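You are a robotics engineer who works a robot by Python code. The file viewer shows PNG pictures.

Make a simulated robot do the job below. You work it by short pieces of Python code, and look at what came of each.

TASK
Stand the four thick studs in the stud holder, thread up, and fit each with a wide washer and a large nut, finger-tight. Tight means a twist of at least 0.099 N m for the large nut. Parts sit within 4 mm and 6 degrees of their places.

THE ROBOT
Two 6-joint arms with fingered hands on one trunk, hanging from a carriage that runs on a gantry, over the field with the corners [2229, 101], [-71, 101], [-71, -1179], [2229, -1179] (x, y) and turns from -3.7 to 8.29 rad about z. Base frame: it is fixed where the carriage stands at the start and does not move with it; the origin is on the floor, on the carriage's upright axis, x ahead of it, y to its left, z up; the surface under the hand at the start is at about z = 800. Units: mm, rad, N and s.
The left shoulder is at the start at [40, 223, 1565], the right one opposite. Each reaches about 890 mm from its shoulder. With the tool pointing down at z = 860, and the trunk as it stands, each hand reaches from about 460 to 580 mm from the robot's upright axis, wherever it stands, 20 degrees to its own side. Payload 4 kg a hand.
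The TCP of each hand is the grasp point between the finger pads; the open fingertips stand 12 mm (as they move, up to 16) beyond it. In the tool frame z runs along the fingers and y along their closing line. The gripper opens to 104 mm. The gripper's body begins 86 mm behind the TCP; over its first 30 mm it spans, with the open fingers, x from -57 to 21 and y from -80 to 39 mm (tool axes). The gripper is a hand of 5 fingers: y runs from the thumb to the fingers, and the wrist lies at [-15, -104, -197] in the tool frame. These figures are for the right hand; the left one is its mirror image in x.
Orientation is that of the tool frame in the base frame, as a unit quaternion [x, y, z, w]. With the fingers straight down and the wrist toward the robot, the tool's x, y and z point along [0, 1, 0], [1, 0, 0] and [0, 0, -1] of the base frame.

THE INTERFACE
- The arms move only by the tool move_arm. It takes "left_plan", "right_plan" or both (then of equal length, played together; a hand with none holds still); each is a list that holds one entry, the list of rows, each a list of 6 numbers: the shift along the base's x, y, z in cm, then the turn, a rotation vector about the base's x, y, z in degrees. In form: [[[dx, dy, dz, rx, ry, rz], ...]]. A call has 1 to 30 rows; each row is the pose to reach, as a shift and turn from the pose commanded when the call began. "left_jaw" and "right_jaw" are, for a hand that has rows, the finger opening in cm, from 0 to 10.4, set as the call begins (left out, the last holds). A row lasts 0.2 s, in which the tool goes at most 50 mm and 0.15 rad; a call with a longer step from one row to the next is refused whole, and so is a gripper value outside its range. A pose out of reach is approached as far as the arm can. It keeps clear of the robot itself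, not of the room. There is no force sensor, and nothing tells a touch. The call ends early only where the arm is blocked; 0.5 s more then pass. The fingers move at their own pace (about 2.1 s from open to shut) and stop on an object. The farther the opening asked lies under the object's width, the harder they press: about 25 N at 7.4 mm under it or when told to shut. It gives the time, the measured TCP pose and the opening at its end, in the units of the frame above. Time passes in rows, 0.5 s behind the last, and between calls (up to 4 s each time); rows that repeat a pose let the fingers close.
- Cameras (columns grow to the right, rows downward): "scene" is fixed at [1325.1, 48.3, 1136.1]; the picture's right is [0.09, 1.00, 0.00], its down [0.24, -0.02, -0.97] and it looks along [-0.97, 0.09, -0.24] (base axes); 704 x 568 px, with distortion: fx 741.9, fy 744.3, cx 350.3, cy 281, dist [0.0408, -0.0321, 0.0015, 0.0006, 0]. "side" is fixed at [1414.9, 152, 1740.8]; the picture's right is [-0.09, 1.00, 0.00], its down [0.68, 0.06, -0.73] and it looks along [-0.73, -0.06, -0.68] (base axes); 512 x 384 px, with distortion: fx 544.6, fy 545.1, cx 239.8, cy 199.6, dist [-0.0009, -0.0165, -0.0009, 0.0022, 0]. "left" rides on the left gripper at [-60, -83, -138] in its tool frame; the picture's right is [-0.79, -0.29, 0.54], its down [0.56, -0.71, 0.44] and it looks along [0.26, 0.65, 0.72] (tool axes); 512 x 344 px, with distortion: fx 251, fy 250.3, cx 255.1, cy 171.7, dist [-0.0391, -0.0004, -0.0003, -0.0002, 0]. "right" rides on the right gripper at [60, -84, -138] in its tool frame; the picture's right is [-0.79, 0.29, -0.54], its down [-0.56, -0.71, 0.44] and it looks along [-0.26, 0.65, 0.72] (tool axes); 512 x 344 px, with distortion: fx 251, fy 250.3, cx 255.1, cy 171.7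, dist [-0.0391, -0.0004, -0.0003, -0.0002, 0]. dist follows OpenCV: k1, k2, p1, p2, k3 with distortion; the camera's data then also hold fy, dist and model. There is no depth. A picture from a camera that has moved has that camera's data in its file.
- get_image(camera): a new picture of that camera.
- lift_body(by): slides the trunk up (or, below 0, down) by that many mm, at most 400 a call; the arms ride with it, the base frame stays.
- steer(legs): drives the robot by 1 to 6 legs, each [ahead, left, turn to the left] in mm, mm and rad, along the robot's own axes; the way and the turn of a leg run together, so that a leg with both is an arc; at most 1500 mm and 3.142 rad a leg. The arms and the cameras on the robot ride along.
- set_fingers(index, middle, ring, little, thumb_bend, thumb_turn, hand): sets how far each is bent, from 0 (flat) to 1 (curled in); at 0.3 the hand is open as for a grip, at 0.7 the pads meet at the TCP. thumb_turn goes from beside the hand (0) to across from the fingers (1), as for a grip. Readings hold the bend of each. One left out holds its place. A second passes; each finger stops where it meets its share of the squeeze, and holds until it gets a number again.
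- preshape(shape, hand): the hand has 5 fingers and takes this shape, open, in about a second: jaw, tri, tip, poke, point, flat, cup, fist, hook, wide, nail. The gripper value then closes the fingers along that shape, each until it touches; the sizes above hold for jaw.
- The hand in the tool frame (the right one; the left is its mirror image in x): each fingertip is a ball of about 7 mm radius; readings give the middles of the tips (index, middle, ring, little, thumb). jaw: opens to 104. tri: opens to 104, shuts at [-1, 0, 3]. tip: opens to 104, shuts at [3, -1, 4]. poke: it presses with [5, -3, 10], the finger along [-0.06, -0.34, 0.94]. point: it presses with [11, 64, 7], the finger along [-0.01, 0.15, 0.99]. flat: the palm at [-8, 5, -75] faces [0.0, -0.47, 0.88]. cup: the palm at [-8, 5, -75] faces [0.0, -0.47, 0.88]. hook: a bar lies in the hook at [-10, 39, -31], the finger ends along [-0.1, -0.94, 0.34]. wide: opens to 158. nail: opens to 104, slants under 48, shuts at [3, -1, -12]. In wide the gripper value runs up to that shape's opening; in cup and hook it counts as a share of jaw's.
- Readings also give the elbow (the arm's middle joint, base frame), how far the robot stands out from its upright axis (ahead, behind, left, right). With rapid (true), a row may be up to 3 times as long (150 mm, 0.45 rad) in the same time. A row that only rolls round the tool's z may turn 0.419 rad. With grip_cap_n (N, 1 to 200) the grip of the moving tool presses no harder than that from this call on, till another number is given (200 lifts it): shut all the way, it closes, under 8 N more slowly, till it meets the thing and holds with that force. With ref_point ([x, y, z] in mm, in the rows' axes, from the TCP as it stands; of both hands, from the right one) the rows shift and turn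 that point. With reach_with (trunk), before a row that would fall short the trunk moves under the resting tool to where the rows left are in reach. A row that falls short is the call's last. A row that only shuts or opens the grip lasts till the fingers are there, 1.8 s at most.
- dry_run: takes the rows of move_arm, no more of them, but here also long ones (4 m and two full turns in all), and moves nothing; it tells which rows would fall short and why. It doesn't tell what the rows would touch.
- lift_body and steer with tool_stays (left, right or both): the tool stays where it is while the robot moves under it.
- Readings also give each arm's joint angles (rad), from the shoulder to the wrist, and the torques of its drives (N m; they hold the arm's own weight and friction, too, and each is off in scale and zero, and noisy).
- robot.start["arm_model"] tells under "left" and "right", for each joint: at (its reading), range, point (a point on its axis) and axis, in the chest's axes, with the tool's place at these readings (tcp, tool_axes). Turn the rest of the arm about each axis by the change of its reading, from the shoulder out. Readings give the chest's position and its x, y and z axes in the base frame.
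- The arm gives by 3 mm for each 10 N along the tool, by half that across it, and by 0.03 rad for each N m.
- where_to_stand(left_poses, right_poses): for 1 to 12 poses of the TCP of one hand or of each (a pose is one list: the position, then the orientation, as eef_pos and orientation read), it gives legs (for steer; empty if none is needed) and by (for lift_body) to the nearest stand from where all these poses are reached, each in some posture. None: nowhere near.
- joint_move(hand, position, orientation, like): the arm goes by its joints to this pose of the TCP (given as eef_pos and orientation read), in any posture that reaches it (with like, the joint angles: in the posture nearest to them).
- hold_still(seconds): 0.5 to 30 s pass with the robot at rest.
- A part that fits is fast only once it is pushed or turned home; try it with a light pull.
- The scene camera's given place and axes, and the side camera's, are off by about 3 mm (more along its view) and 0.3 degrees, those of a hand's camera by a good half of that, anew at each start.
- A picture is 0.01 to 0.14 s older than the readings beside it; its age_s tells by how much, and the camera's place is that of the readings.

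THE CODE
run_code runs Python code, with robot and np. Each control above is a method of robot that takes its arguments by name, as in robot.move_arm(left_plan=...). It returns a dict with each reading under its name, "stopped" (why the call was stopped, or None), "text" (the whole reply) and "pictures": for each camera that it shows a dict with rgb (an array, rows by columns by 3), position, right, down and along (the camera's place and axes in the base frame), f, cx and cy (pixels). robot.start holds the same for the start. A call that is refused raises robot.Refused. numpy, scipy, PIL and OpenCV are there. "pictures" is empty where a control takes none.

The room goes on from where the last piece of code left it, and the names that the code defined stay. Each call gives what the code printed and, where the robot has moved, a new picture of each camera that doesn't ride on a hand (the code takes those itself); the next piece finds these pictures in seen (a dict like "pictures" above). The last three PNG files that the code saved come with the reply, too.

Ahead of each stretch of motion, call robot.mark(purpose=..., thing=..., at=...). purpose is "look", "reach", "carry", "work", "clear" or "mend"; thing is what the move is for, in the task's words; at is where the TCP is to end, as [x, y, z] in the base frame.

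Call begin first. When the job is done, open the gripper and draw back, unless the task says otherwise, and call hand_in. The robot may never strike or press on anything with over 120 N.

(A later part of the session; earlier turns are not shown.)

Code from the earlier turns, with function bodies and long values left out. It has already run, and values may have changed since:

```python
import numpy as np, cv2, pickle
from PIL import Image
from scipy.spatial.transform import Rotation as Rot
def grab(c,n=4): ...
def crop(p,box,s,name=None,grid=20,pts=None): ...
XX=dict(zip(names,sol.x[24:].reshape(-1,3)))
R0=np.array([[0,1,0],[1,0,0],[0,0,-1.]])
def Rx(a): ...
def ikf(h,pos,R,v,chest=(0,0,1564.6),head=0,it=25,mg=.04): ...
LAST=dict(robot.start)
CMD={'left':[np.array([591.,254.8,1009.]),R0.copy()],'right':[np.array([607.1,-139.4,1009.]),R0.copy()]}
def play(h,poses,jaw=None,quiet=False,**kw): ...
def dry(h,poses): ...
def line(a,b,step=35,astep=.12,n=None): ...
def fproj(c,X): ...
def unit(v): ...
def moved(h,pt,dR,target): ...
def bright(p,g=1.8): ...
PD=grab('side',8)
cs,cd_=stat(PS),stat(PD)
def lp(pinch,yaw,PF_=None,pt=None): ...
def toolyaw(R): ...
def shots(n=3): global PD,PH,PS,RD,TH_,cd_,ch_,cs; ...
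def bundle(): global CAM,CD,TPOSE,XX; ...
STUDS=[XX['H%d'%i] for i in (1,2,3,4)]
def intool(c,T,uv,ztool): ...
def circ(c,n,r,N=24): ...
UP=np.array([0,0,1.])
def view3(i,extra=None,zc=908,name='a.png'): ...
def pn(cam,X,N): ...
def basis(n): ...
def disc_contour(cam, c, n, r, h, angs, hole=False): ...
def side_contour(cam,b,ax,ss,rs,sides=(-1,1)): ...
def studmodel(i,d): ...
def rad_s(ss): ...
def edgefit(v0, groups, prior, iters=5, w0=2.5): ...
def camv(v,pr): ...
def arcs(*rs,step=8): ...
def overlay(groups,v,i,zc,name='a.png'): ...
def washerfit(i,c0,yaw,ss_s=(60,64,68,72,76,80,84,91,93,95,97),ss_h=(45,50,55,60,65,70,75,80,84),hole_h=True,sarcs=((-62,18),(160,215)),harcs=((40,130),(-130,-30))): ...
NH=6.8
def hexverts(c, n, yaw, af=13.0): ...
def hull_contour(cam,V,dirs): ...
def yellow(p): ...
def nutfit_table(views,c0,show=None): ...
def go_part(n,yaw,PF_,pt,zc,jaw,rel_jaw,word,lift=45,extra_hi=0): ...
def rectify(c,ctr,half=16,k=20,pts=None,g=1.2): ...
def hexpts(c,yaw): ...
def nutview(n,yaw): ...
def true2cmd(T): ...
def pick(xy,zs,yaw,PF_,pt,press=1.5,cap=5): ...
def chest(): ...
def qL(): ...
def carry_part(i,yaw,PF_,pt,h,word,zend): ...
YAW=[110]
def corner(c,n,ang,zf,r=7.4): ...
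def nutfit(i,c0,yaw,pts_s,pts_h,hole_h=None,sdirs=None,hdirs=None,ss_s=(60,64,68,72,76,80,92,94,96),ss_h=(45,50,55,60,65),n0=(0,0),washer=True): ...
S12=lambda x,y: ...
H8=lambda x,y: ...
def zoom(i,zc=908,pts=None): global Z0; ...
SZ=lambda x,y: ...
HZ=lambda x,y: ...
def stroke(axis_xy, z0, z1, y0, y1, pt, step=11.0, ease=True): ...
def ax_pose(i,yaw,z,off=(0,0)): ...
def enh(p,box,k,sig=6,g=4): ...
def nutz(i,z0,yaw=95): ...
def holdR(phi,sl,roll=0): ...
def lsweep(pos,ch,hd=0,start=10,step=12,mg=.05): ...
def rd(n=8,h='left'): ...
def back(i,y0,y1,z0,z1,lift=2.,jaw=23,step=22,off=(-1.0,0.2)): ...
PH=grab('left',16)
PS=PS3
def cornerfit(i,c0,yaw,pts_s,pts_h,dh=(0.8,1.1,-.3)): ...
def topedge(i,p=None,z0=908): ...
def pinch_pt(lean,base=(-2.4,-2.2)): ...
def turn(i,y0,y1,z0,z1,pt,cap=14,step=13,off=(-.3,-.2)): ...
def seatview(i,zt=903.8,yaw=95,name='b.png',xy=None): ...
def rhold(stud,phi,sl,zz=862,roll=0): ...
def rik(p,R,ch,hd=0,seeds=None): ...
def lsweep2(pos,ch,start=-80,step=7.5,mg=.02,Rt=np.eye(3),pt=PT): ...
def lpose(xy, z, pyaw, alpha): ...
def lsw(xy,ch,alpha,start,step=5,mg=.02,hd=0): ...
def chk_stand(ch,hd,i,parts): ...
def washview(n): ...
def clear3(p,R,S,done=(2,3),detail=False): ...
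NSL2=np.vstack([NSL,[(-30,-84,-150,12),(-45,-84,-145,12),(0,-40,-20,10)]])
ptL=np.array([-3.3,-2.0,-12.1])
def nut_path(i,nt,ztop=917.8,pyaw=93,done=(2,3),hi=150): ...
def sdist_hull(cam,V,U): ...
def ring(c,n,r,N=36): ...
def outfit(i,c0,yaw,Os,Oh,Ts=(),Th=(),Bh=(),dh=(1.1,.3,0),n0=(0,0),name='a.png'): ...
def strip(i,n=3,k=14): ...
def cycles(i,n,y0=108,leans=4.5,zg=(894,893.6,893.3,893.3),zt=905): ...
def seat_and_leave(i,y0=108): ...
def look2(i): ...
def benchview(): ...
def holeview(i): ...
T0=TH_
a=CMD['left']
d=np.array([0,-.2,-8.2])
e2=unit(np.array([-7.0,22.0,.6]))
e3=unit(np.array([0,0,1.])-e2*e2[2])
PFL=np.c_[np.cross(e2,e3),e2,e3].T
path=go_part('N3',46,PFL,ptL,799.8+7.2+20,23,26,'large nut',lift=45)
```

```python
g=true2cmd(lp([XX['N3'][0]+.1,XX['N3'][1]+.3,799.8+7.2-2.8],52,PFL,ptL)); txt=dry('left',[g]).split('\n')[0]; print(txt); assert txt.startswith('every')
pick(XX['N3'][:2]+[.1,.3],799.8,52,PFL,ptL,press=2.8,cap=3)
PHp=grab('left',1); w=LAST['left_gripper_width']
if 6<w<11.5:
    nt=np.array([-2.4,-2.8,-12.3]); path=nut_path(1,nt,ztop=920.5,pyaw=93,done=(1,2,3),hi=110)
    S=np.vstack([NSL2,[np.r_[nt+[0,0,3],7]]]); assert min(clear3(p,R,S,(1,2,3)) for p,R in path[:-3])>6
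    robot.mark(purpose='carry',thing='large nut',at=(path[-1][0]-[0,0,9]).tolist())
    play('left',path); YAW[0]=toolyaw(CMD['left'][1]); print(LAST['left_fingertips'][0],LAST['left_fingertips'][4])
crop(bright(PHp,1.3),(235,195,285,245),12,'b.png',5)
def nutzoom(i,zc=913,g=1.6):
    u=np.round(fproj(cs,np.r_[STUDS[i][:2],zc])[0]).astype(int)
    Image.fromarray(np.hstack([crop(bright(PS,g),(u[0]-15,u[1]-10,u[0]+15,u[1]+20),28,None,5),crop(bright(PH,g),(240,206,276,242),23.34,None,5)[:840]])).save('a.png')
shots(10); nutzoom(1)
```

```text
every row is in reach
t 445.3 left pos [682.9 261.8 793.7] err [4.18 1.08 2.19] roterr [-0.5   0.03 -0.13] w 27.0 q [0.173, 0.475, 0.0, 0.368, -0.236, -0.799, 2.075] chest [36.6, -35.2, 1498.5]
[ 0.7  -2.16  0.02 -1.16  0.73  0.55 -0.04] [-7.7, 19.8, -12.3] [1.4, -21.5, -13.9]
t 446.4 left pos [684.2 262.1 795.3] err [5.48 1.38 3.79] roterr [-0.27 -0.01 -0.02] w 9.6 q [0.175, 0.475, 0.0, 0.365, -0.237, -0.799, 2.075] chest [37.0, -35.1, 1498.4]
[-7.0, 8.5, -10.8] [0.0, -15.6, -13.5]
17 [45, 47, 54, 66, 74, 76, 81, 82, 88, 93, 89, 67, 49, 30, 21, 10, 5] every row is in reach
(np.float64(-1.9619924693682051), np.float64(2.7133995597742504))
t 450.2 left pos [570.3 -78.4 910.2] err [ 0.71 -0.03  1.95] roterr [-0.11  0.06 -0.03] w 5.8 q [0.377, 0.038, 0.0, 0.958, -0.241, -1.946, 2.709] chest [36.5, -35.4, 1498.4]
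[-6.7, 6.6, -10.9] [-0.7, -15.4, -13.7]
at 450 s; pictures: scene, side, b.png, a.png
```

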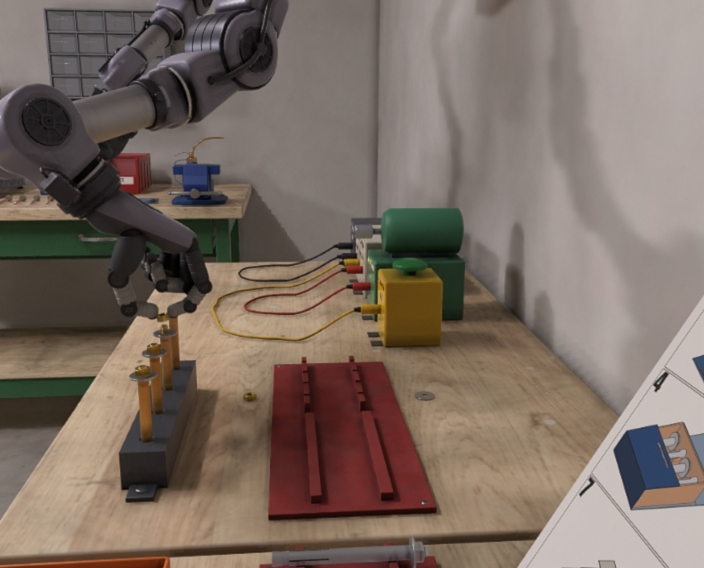

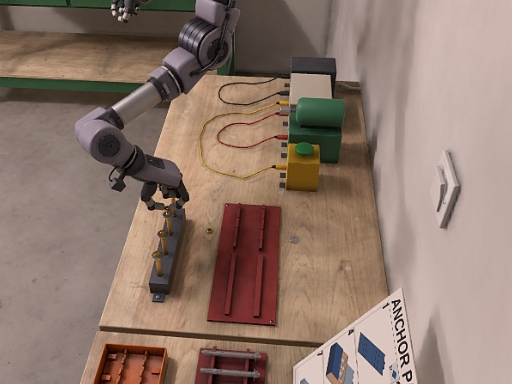

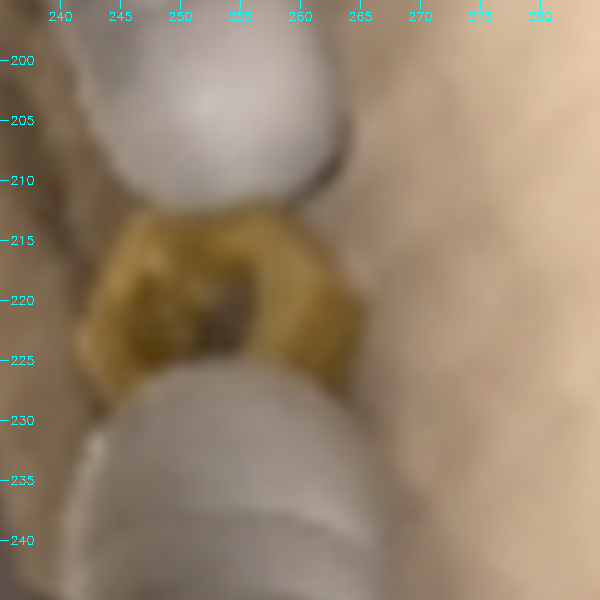

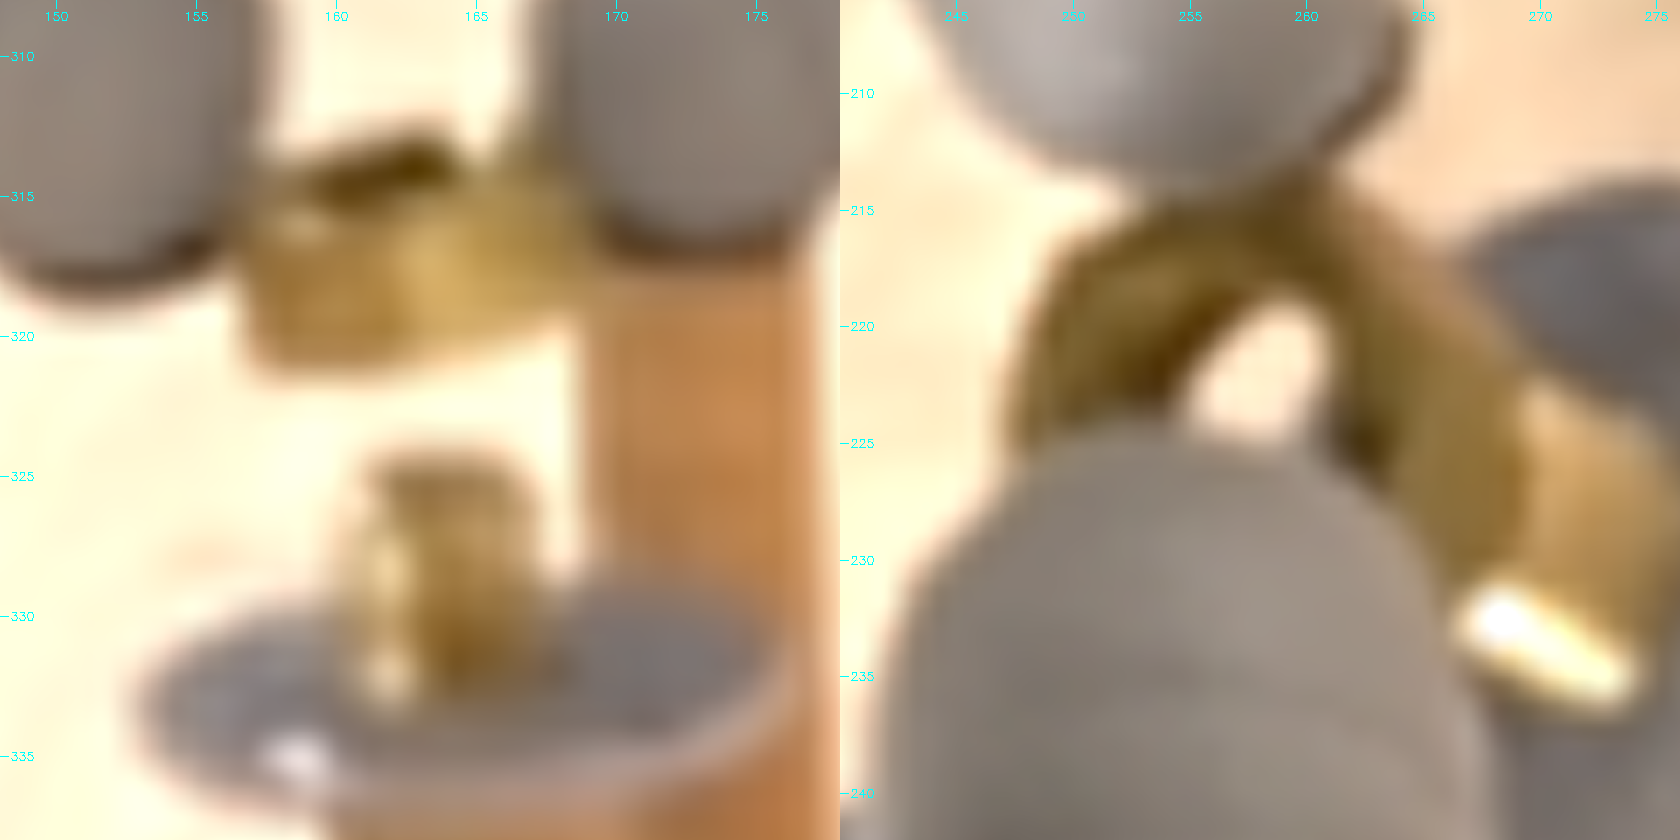

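```python
c,n,y=outfit(1,[573,-81,918],93,[(157.3,313.9),(160,313.2),(163.5,312.5),(156.3,317),(156.8,320.7),(158,321.6),(161,321.5),(164,320.8),(167.5,319.8)],
 [(246.8,224),(247.7,220),(249,216.7),(252.5,214.7),(261.7,213.8),(265,217.3),(268.5,221),(269.5,225),(268.8,229.5)],
 Ts=[(158.5,315),(161,315.5),(164.3,314.2)],Th=[(251.3,224),(261,221.5),(260.3,224.7)],Bh=[(254.3,223.5),(256,220.7),(258.8,218.6)],dh=(1.,-.3,-.3),n0=(-.1,-.15))
print(TH_[0]-CMD['left'][0], fproj(cs,[573.8,-80.3,906]))
```

```text
27.7 top [572.71 -82.03 917.71] bottom [572.61 -80.33 911.13] tilt [  0.82 -14.47] yaw 108.2
27.7 top [572.71 -82.03 917.71] bottom [572.61 -80.33 911.13] tilt [  0.82 -14.47] yaw 108.2
27.7 top [572.71 -82.03 917.71] bottom [572.61 -80.33 911.13] tilt [  0.82 -14.47] yaw 108.2
[ 0.52 -0.18  2.15] [[163.99 324.84]]
at 450 s; pictures: a.png
```

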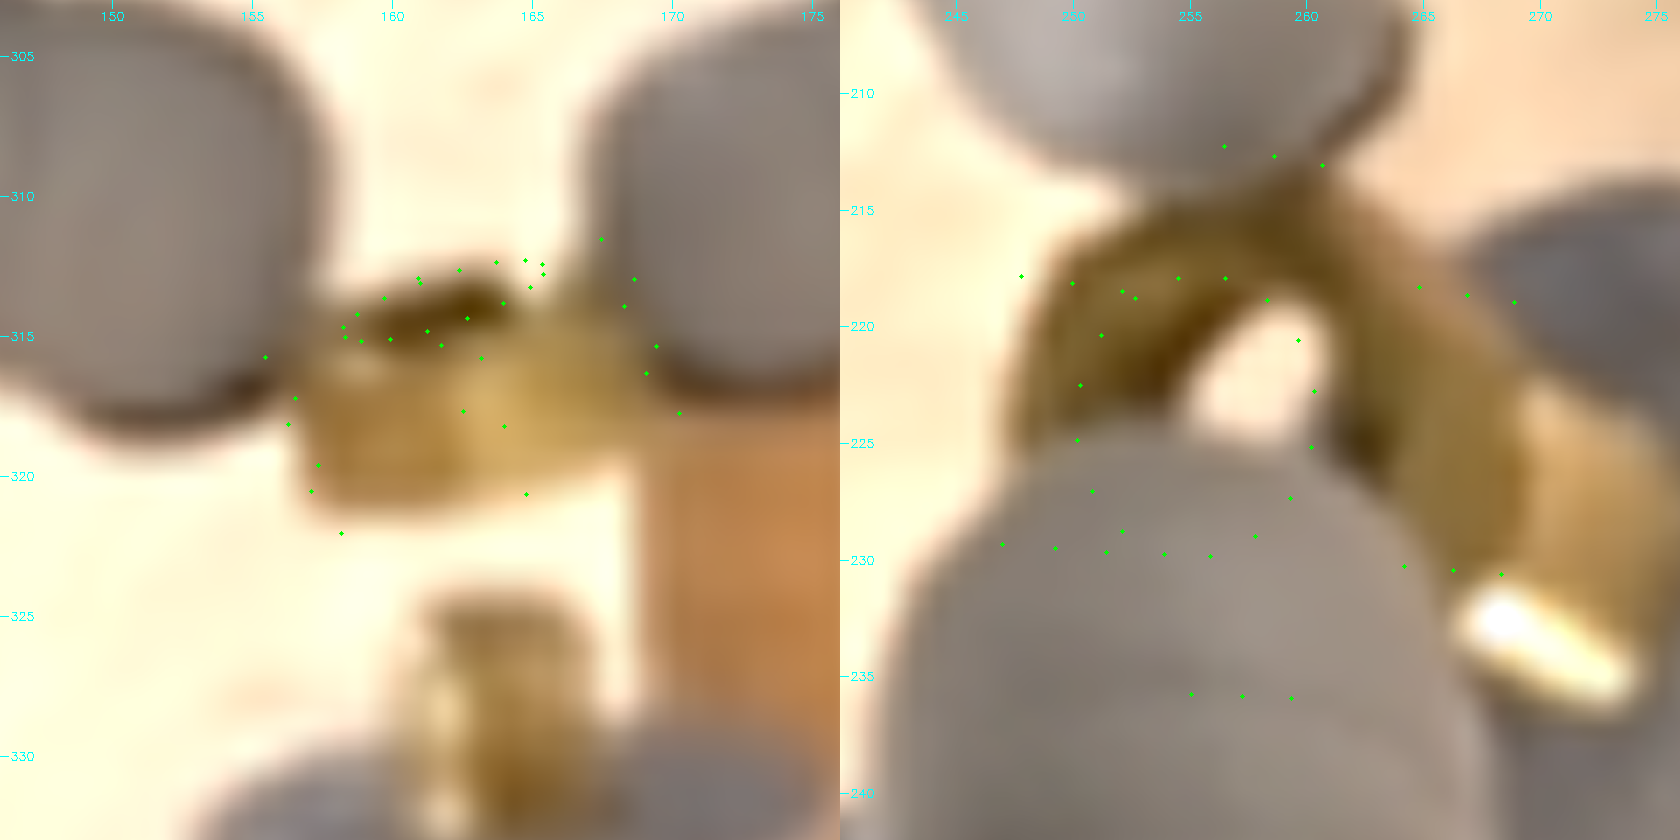

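```python
a=CMD['left']; mouth=c-n*NH; cc=a[0]+(mouth-TH_[0]); g=moved('left',cc,Rx(-10),cc+[.6,-.1,-1.0]); g2=(g[0]+[0,0,-2.0],g[1])
P=line(a,g,n=2)+[g2]; txt=dry('left',P).split('\n')[0]; print(txt); assert txt.startswith('every')
play('left',P); shots(10); nutzoom(1,911)
```

```text
every row is in reach
t 451.2 left pos [571.7 -77.5 906.4] err [1.51 1.12 1.44] roterr [-0.2  -0.28 -0.17] w 5.7 q [0.279, 0.089, 0.0, 1.159, -0.086, -1.913, 2.677] chest [36.6, -35.4, 1498.4]
at 451 s; pictures: scene, side, a.png
```

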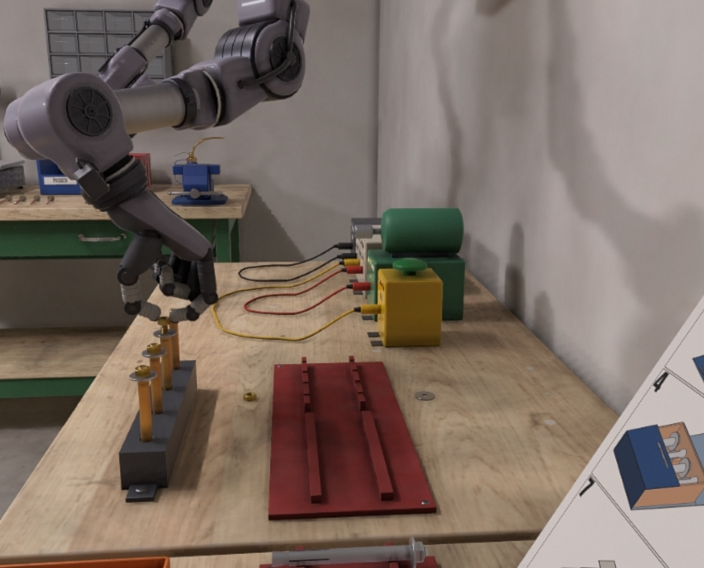

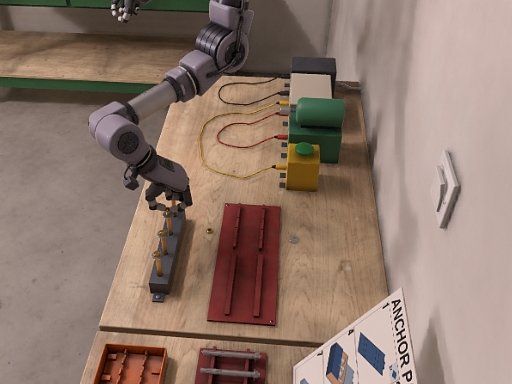

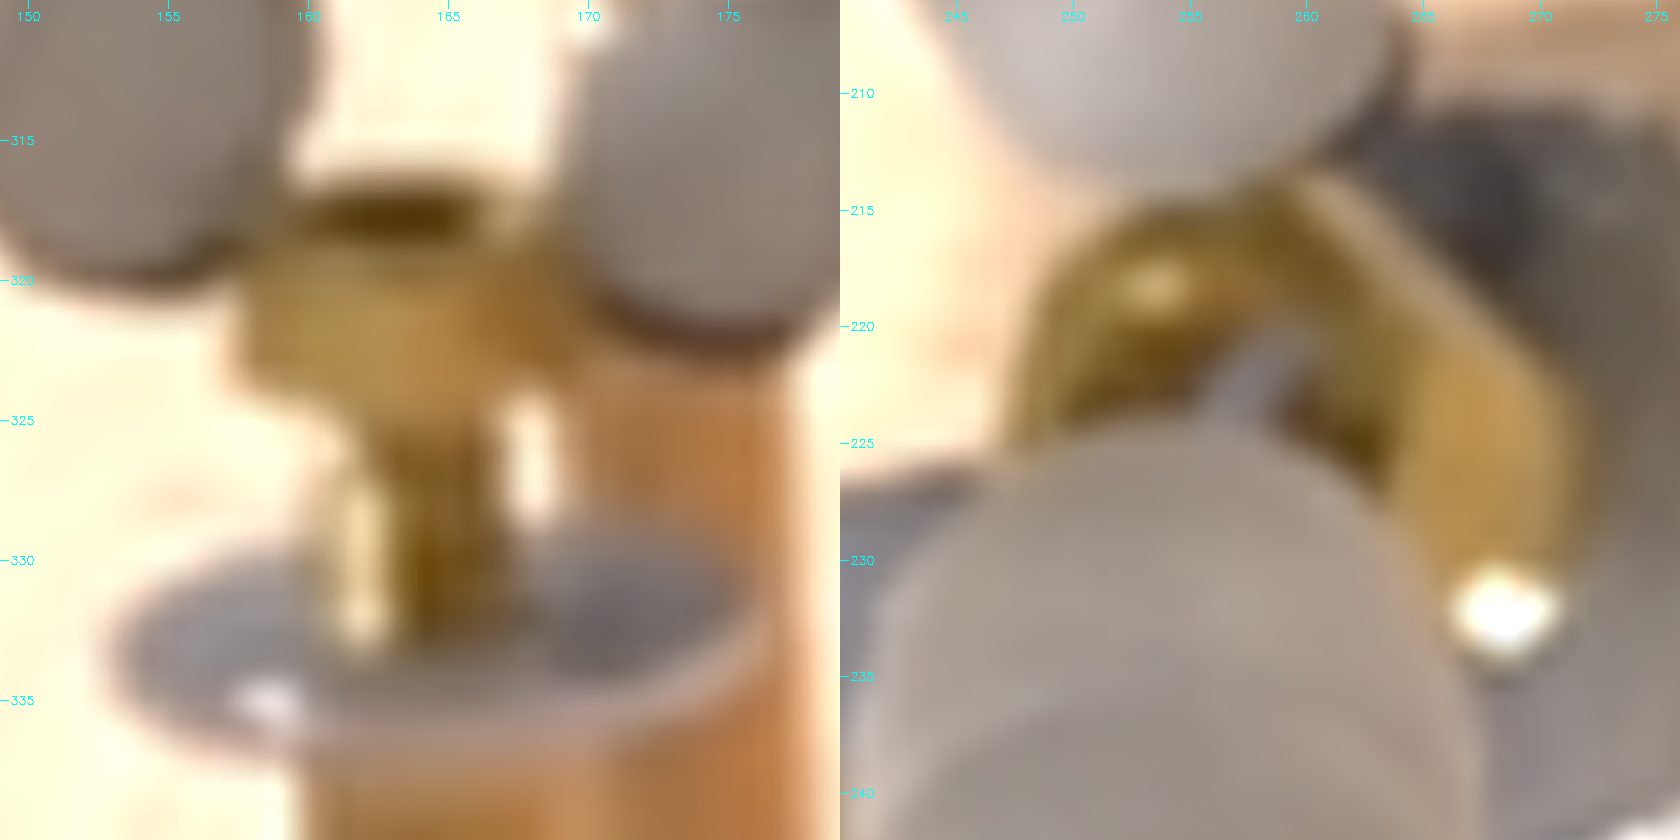

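```python
c,n,y=outfit(1,[573.5,-80.4,915],97,[(160,316.7),(163,316.2),(166,316.2),(157.3,320),(157.3,323),(159,324.3),(161.3,324.9),(168,324.2),(170.2,322.5)],
 [(246.8,224.5),(247.8,220),(249.3,217),(252.5,214.8),(261.5,213.8),(265.5,217.3),(269.5,221),(271.7,224)],
 Ts=[(159.8,317.8),(163,318.8),(166.5,317.8)],Th=[(249.7,224),(253,219.5),(263,225)],Bh=[(255.3,223.5),(256.8,221),(259,219.6)],dh=(1.,-.3,-.3))
top0=np.array([573.7,-80.4,906]); print(fproj(ch_,top0),fproj(ch_,ring(top0,UP,3.,16)).min(0))
```

```text
50.3 top [574.69 -80.26 914.36] bottom [574.56 -79.78 907.58] tilt [ 1.07 -4.02] yaw 86.5
50.3 top [574.69 -80.26 914.36] bottom [574.56 -79.78 907.58] tilt [ 1.07 -4.02] yaw 86.5
50.3 top [574.69 -80.26 914.36] bottom [574.56 -79.78 907.58] tilt [ 1.07 -4.02] yaw 86.5
[[261.94 224.97]] [258.1 220.5]
at 451 s; pictures: a.png
```

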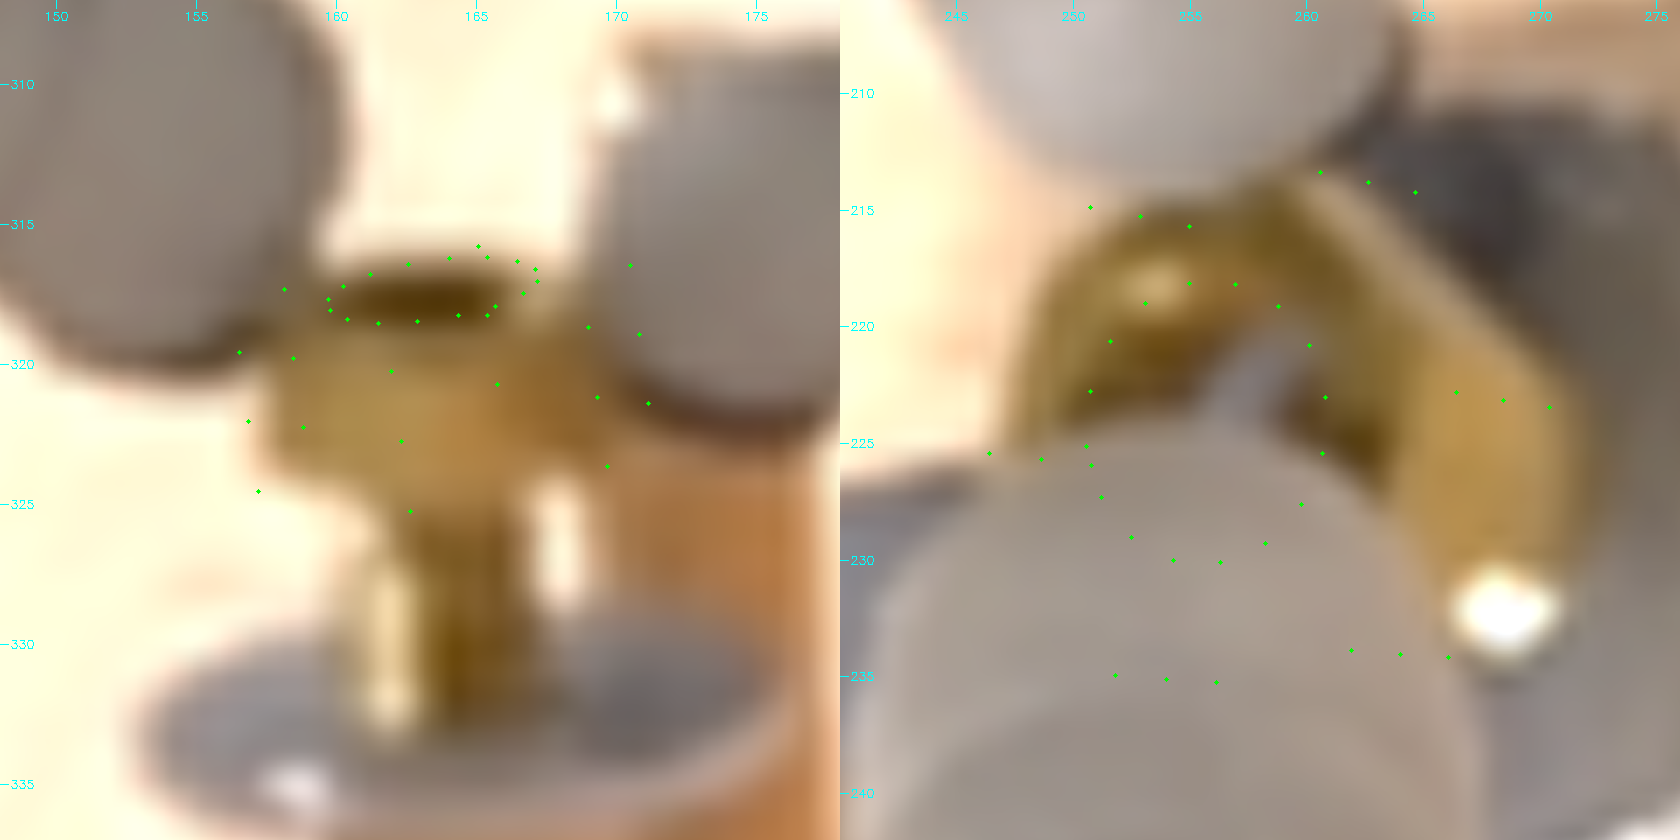

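```python
a=CMD['left']; d=np.array([-.4,-.1,-3.8]); T0=TH_
play('left',[(a[0]+d*[1,1,k],a[1]) for k in (.4,.75,1)]); grab('left',1); shots(10); print(TH_[0]-T0[0],LAST['left_joint torques']); nutzoom(1,911)
```

```text
t 452.1 left pos [571.7 -78.5 904.2] err [1.91 0.22 3.04] roterr [-0.2  -0.28 -0.17] w 6.0 q [0.281, 0.089, 0.0, 1.145, -0.086, -1.902, 2.679] chest [36.6, -35.4, 1498.4]
[-0.18  0.22 -2.42] [9.66, 3.91, -0.67, 5.64, -0.89, -0.49, -0.19]
at 452 s; pictures: scene, side, a.png
```

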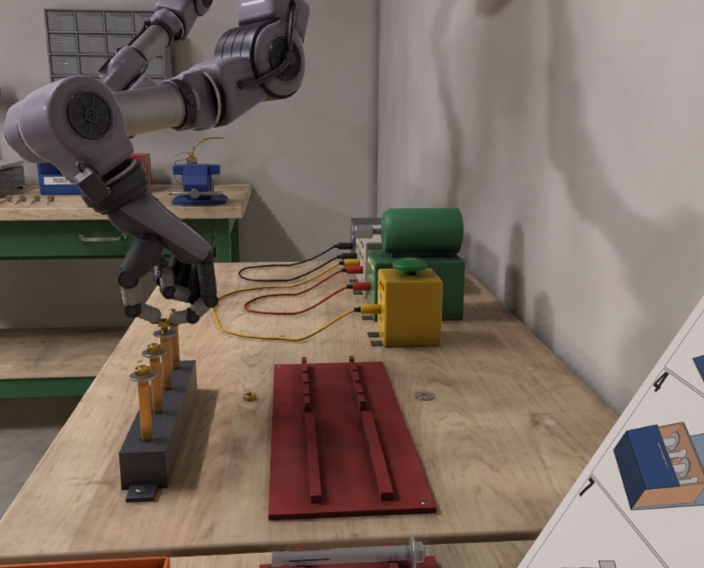

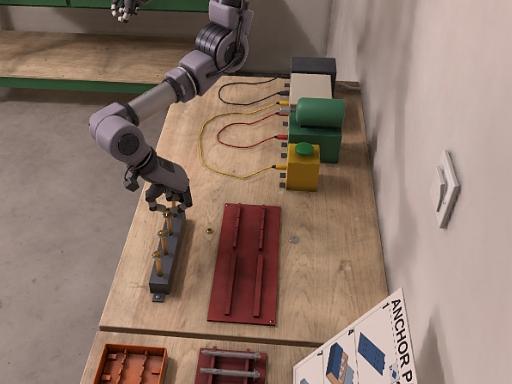

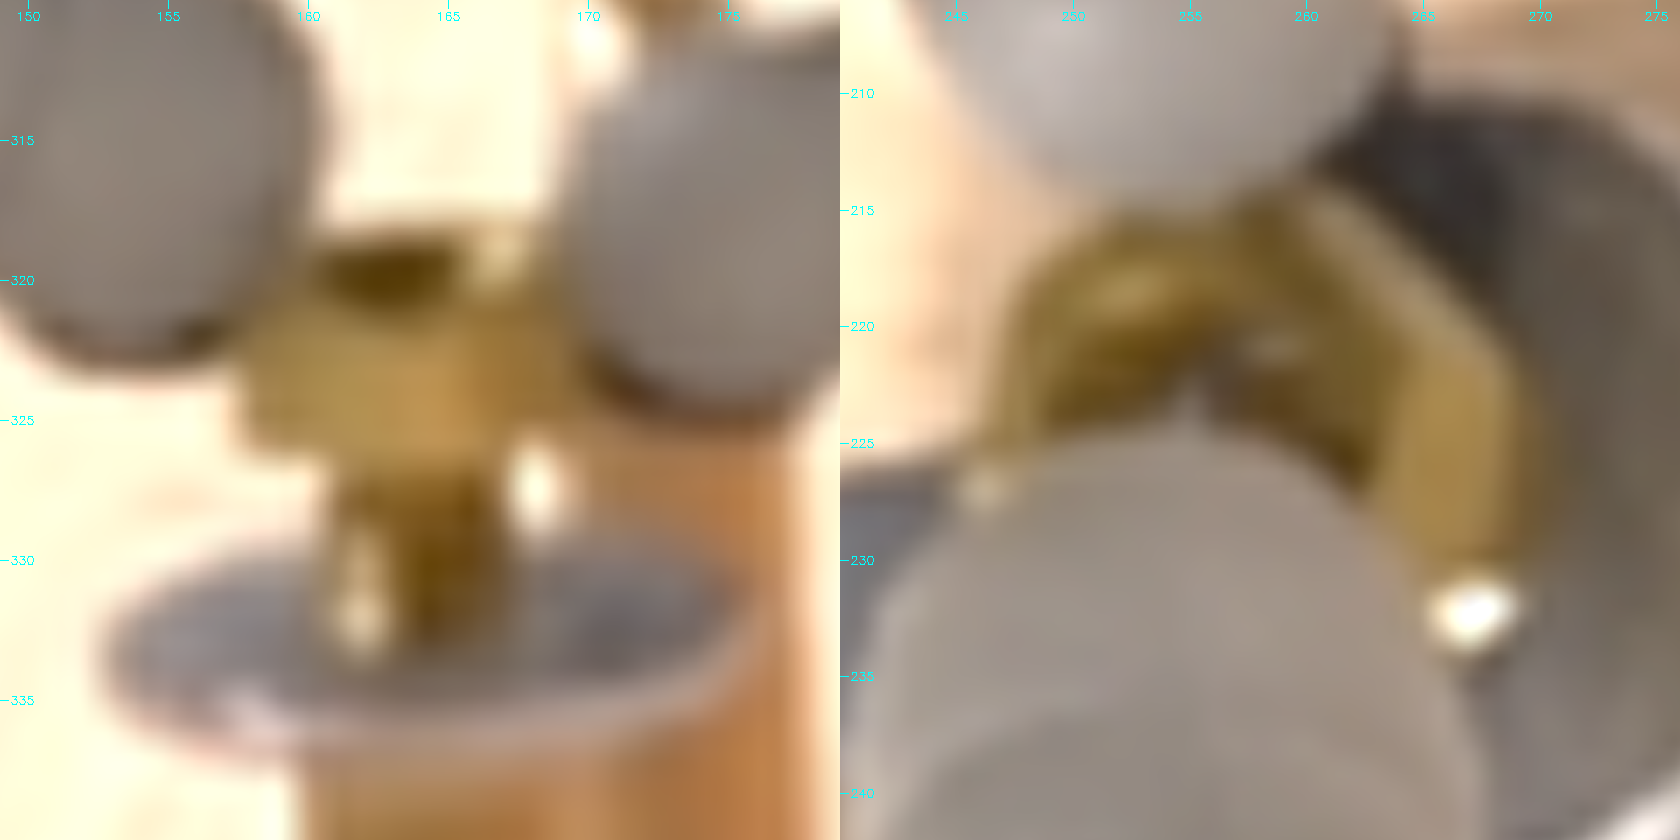

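```python
import inspect
shots(8); nutzoom(1); 
print(LAST['left_eef_pos'],CMD['left'][0],LAST['left_gripper_width'],LAST['left_fingertips'])
Image.fromarray(np.hstack([PS['rgb'][:384],PD['rgb']])).save('b.png')
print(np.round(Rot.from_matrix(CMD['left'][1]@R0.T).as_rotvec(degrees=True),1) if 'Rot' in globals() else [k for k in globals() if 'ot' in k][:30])
```

```text
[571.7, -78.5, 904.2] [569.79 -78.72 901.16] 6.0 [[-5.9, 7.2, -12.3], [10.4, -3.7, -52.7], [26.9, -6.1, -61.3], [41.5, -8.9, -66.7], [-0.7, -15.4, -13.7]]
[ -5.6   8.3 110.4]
at 452 s; pictures: a.png, b.png
```

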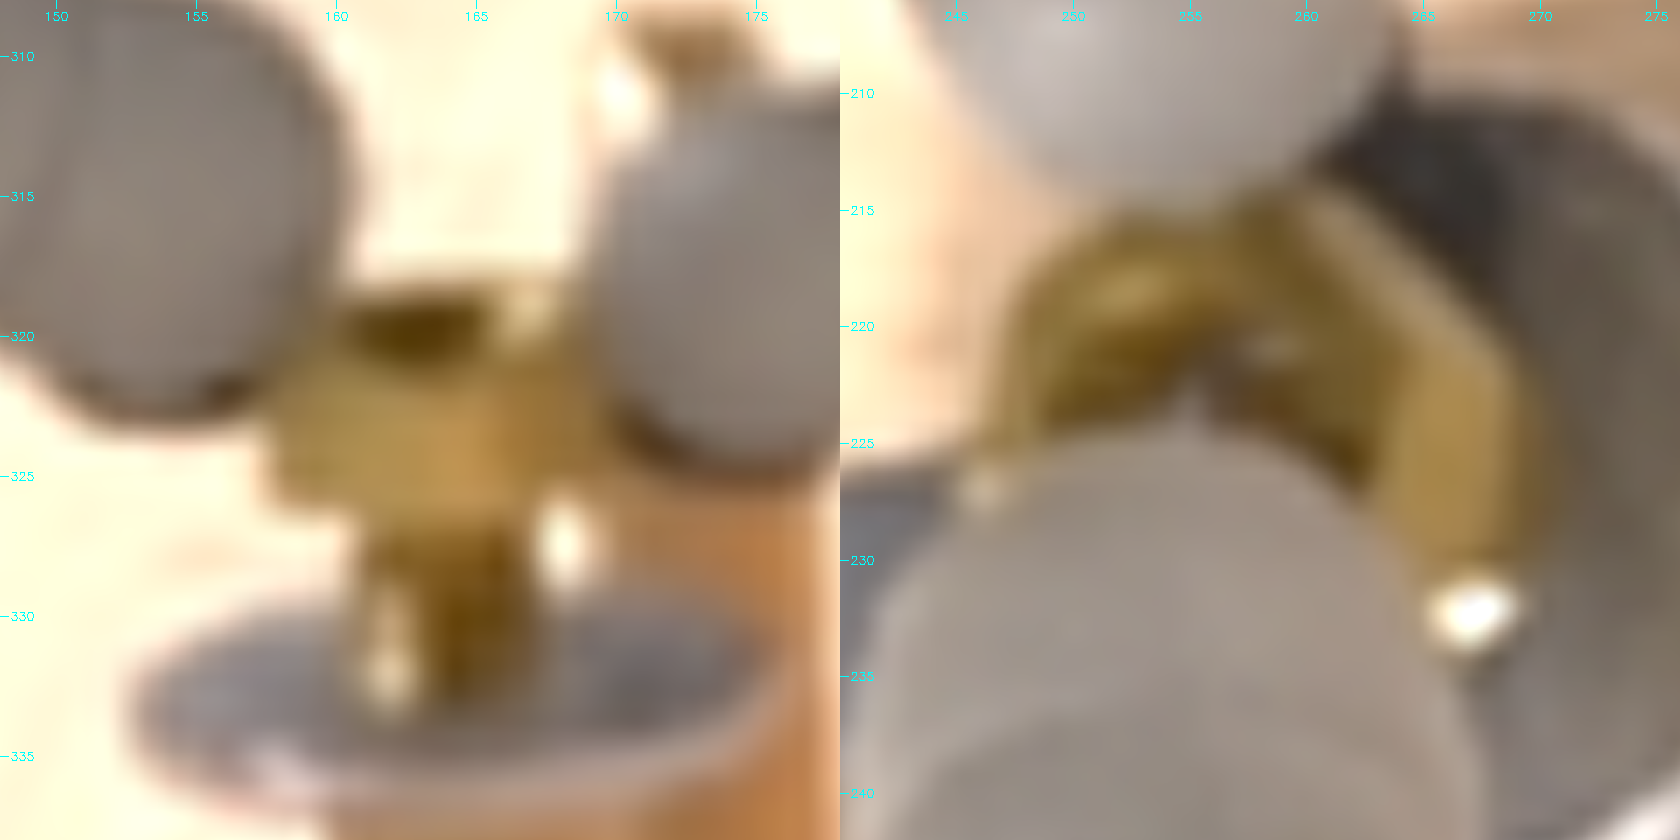

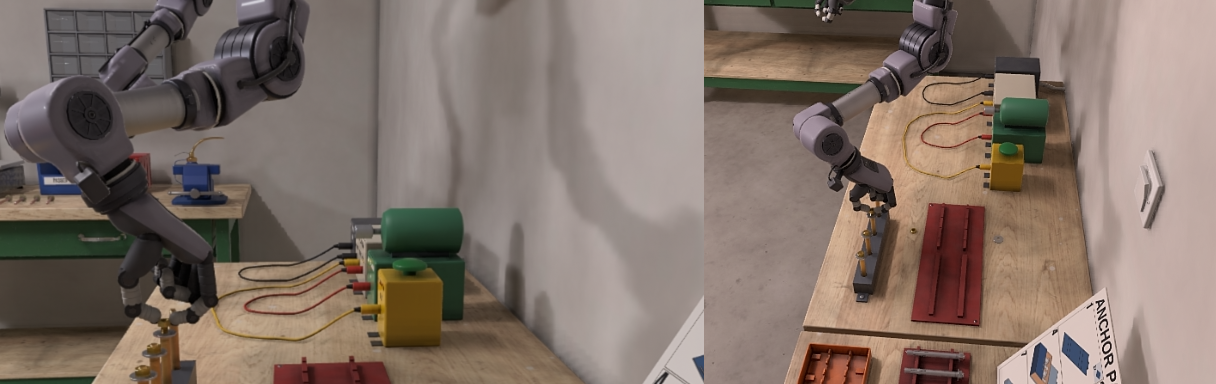

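```python
a=CMD['left']; b=(a[0]+[0,0,.8],a[1])
play('left',[a,b,b],jaw=23)
shots(8); nutzoom(1)
```

```text
t 453.7 left pos [571.2 -77.3 902.2] err [1.41 1.42 0.24] roterr [-0.22 -0.17 -0.18] w 24.0 q [0.281, 0.089, 0.0, 1.143, -0.086, -1.901, 2.679] chest [36.5, -35.3, 1498.4]
at 454 s; pictures: scene, side, a.png
```

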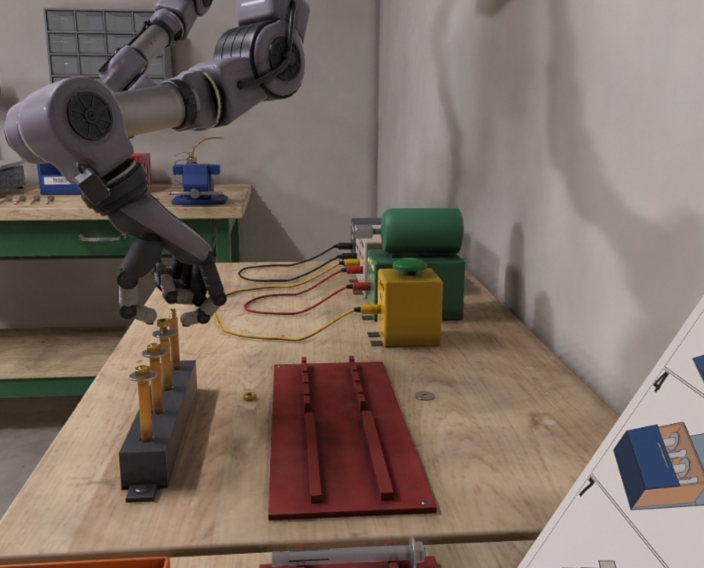

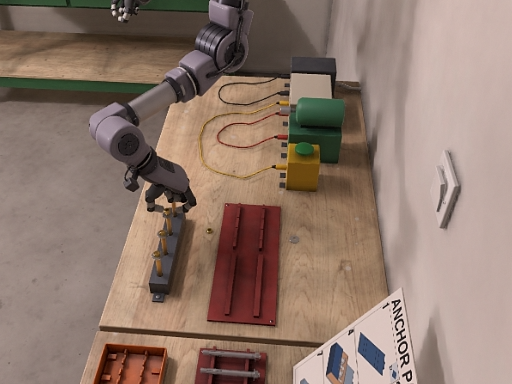

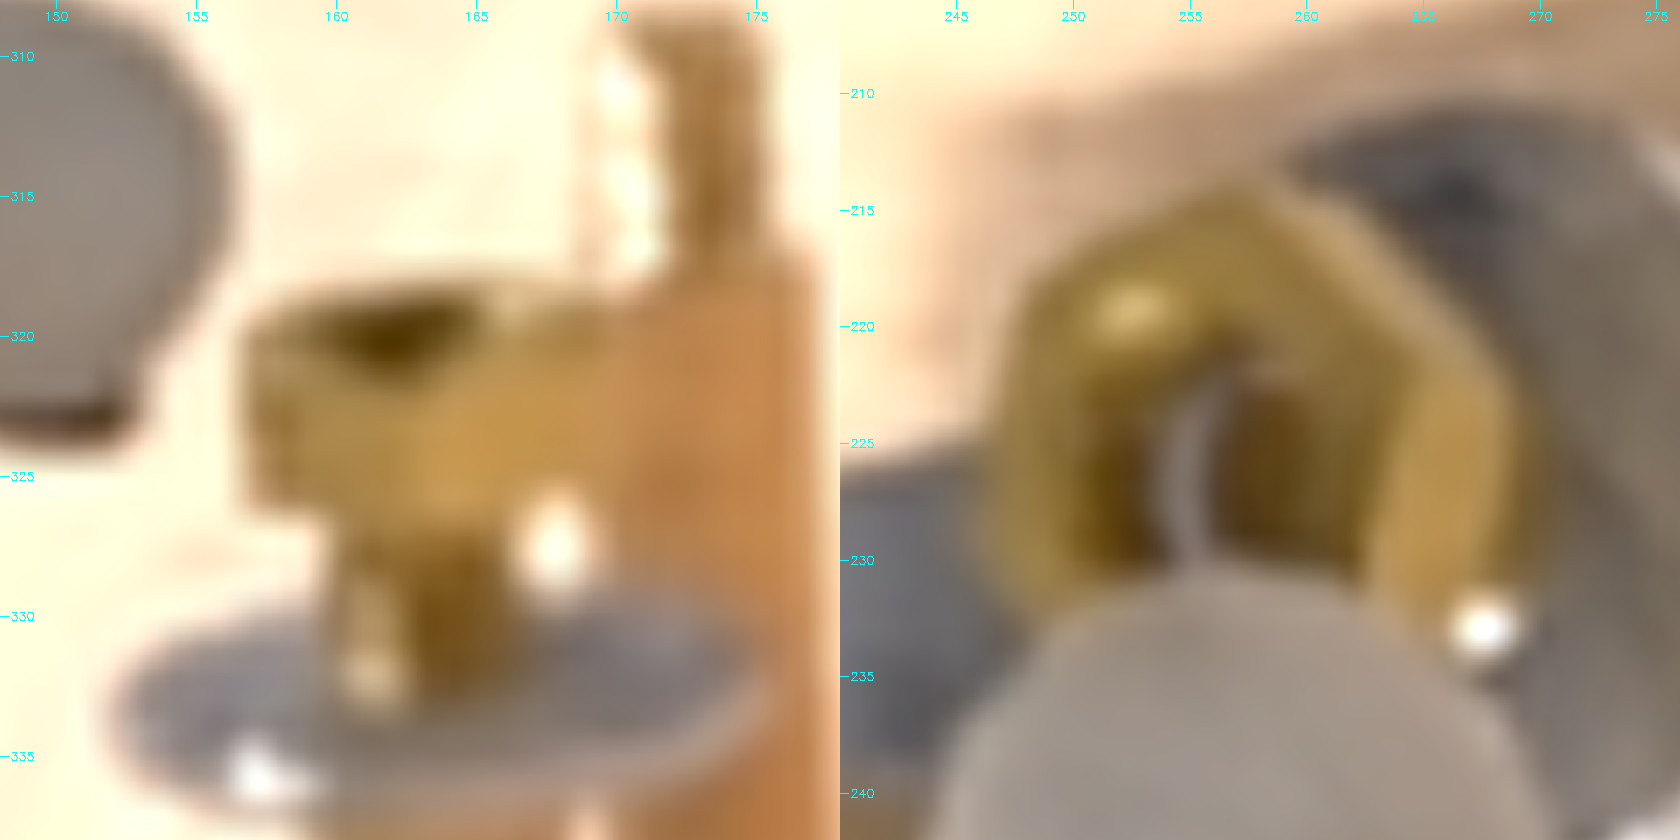

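```python
g=ax_pose(1,108,895.3,(-1,-.4))
robot.mark(purpose='work',thing='large nut',at=g[0].tolist())
P=line(CMD['left'],g,3) if 'n' in inspect.signature(line).parameters else None
print(g[0],CMD['left'][0])
```

```text
(a, b, step=35, astep=0.12, n=None)
[569.85 -80.43 895.3 ] [569.79 -78.72 901.96]
at 454 s; pictures: none, as the robot has not moved
```

```python
P=line(CMD['left'],g,n=3)
play('left',P); YAW[0]=108
shots(8)
c,y,Tt=nutz(1,911.5,92); print(y,Tt)
PSS=[grab('scene',12)]; TOP=[topedge(1,PSS[-1],911)]; print(TOP)
zoom(1,908); print(LAST['left_fingertips'])
```

```text
t 454.9 left pos [571.3 -78.4 896.1] err [1.45 2.03 0.8 ] roterr [-0.08 -0.24  0.3 ] w 24.0 q [0.374, 0.037, 0.0, 0.927, -0.25, -1.881, 2.681] chest [36.5, -35.4, 1498.4]
hand d [ 0.96  0.96 -0.59  0.02 -0.01  0.  ] stud top [573.59 -79.94 906.  ] nut bottom-top [ 0.73 -0.4  -1.07] tilt [ 2.57 -3.65] yaw 92.7887153694438 top in tool [ -1.15  -2.58 -15.47]
nut top [574.63 -80.77 911.71]
92.7887153694438 (array([572.78, -78.69, 896.23]), array([[-0.95, -0.31,  0.  ],
       [-0.31,  0.95, -0.  ],
       [-0.  , -0.  , -1.  ]]))
[np.float64(318.0430769230769)]
[[-8.2, 18.6, -12.0], [10.2, -4.6, -46.5], [26.4, -6.5, -55.3], [42.2, -9.6, -60.9], [-1.4, -20.5, -12.9]]
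at 455 s; pictures: scene, side, a.png
```

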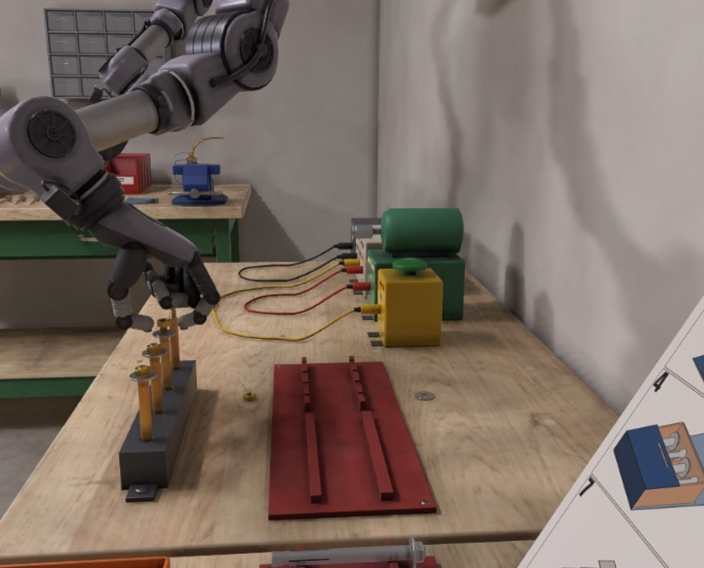

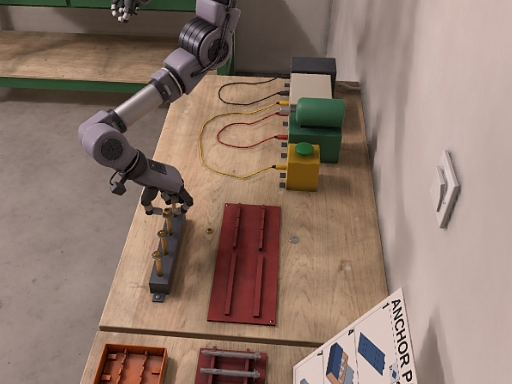

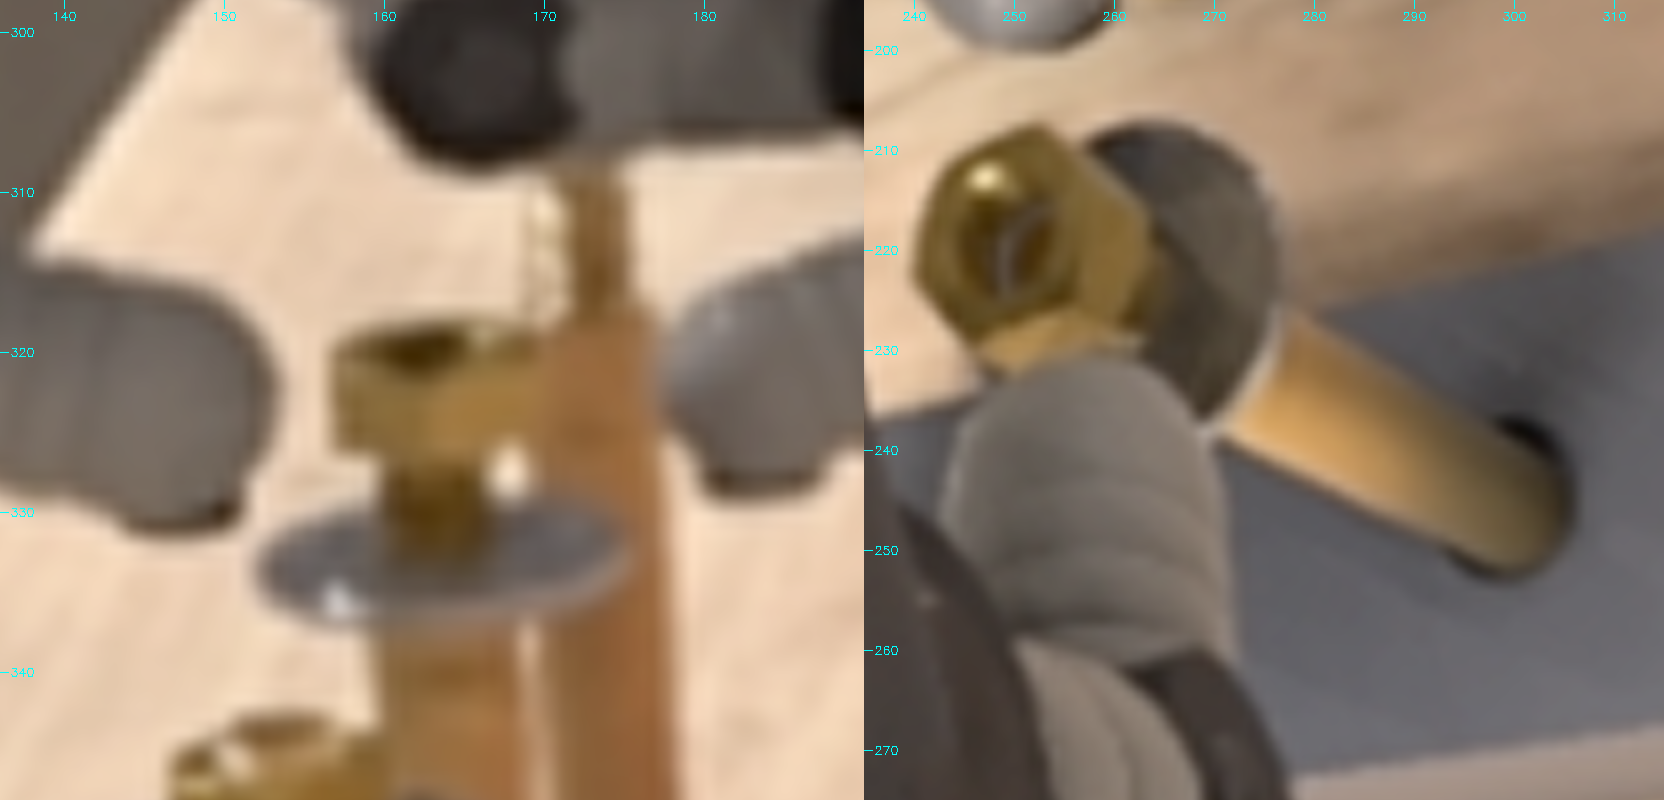

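```python
turn(1,108,-192,890.0,889.5,pinch_pt(1.5,(-2.2,-2.0)),cap=12,step=11.2)
shots(4); zoom(1,908)
```

```text
turn: w 7.5 z 892.7 [-6.7, 7.7, -13.7] [0.2, -12.6, -13.1] [12.22, 5.85, -1.28, 4.27, -0.46, -0.25, -0.34]
at 462 s; pictures: scene, side, a.png
```

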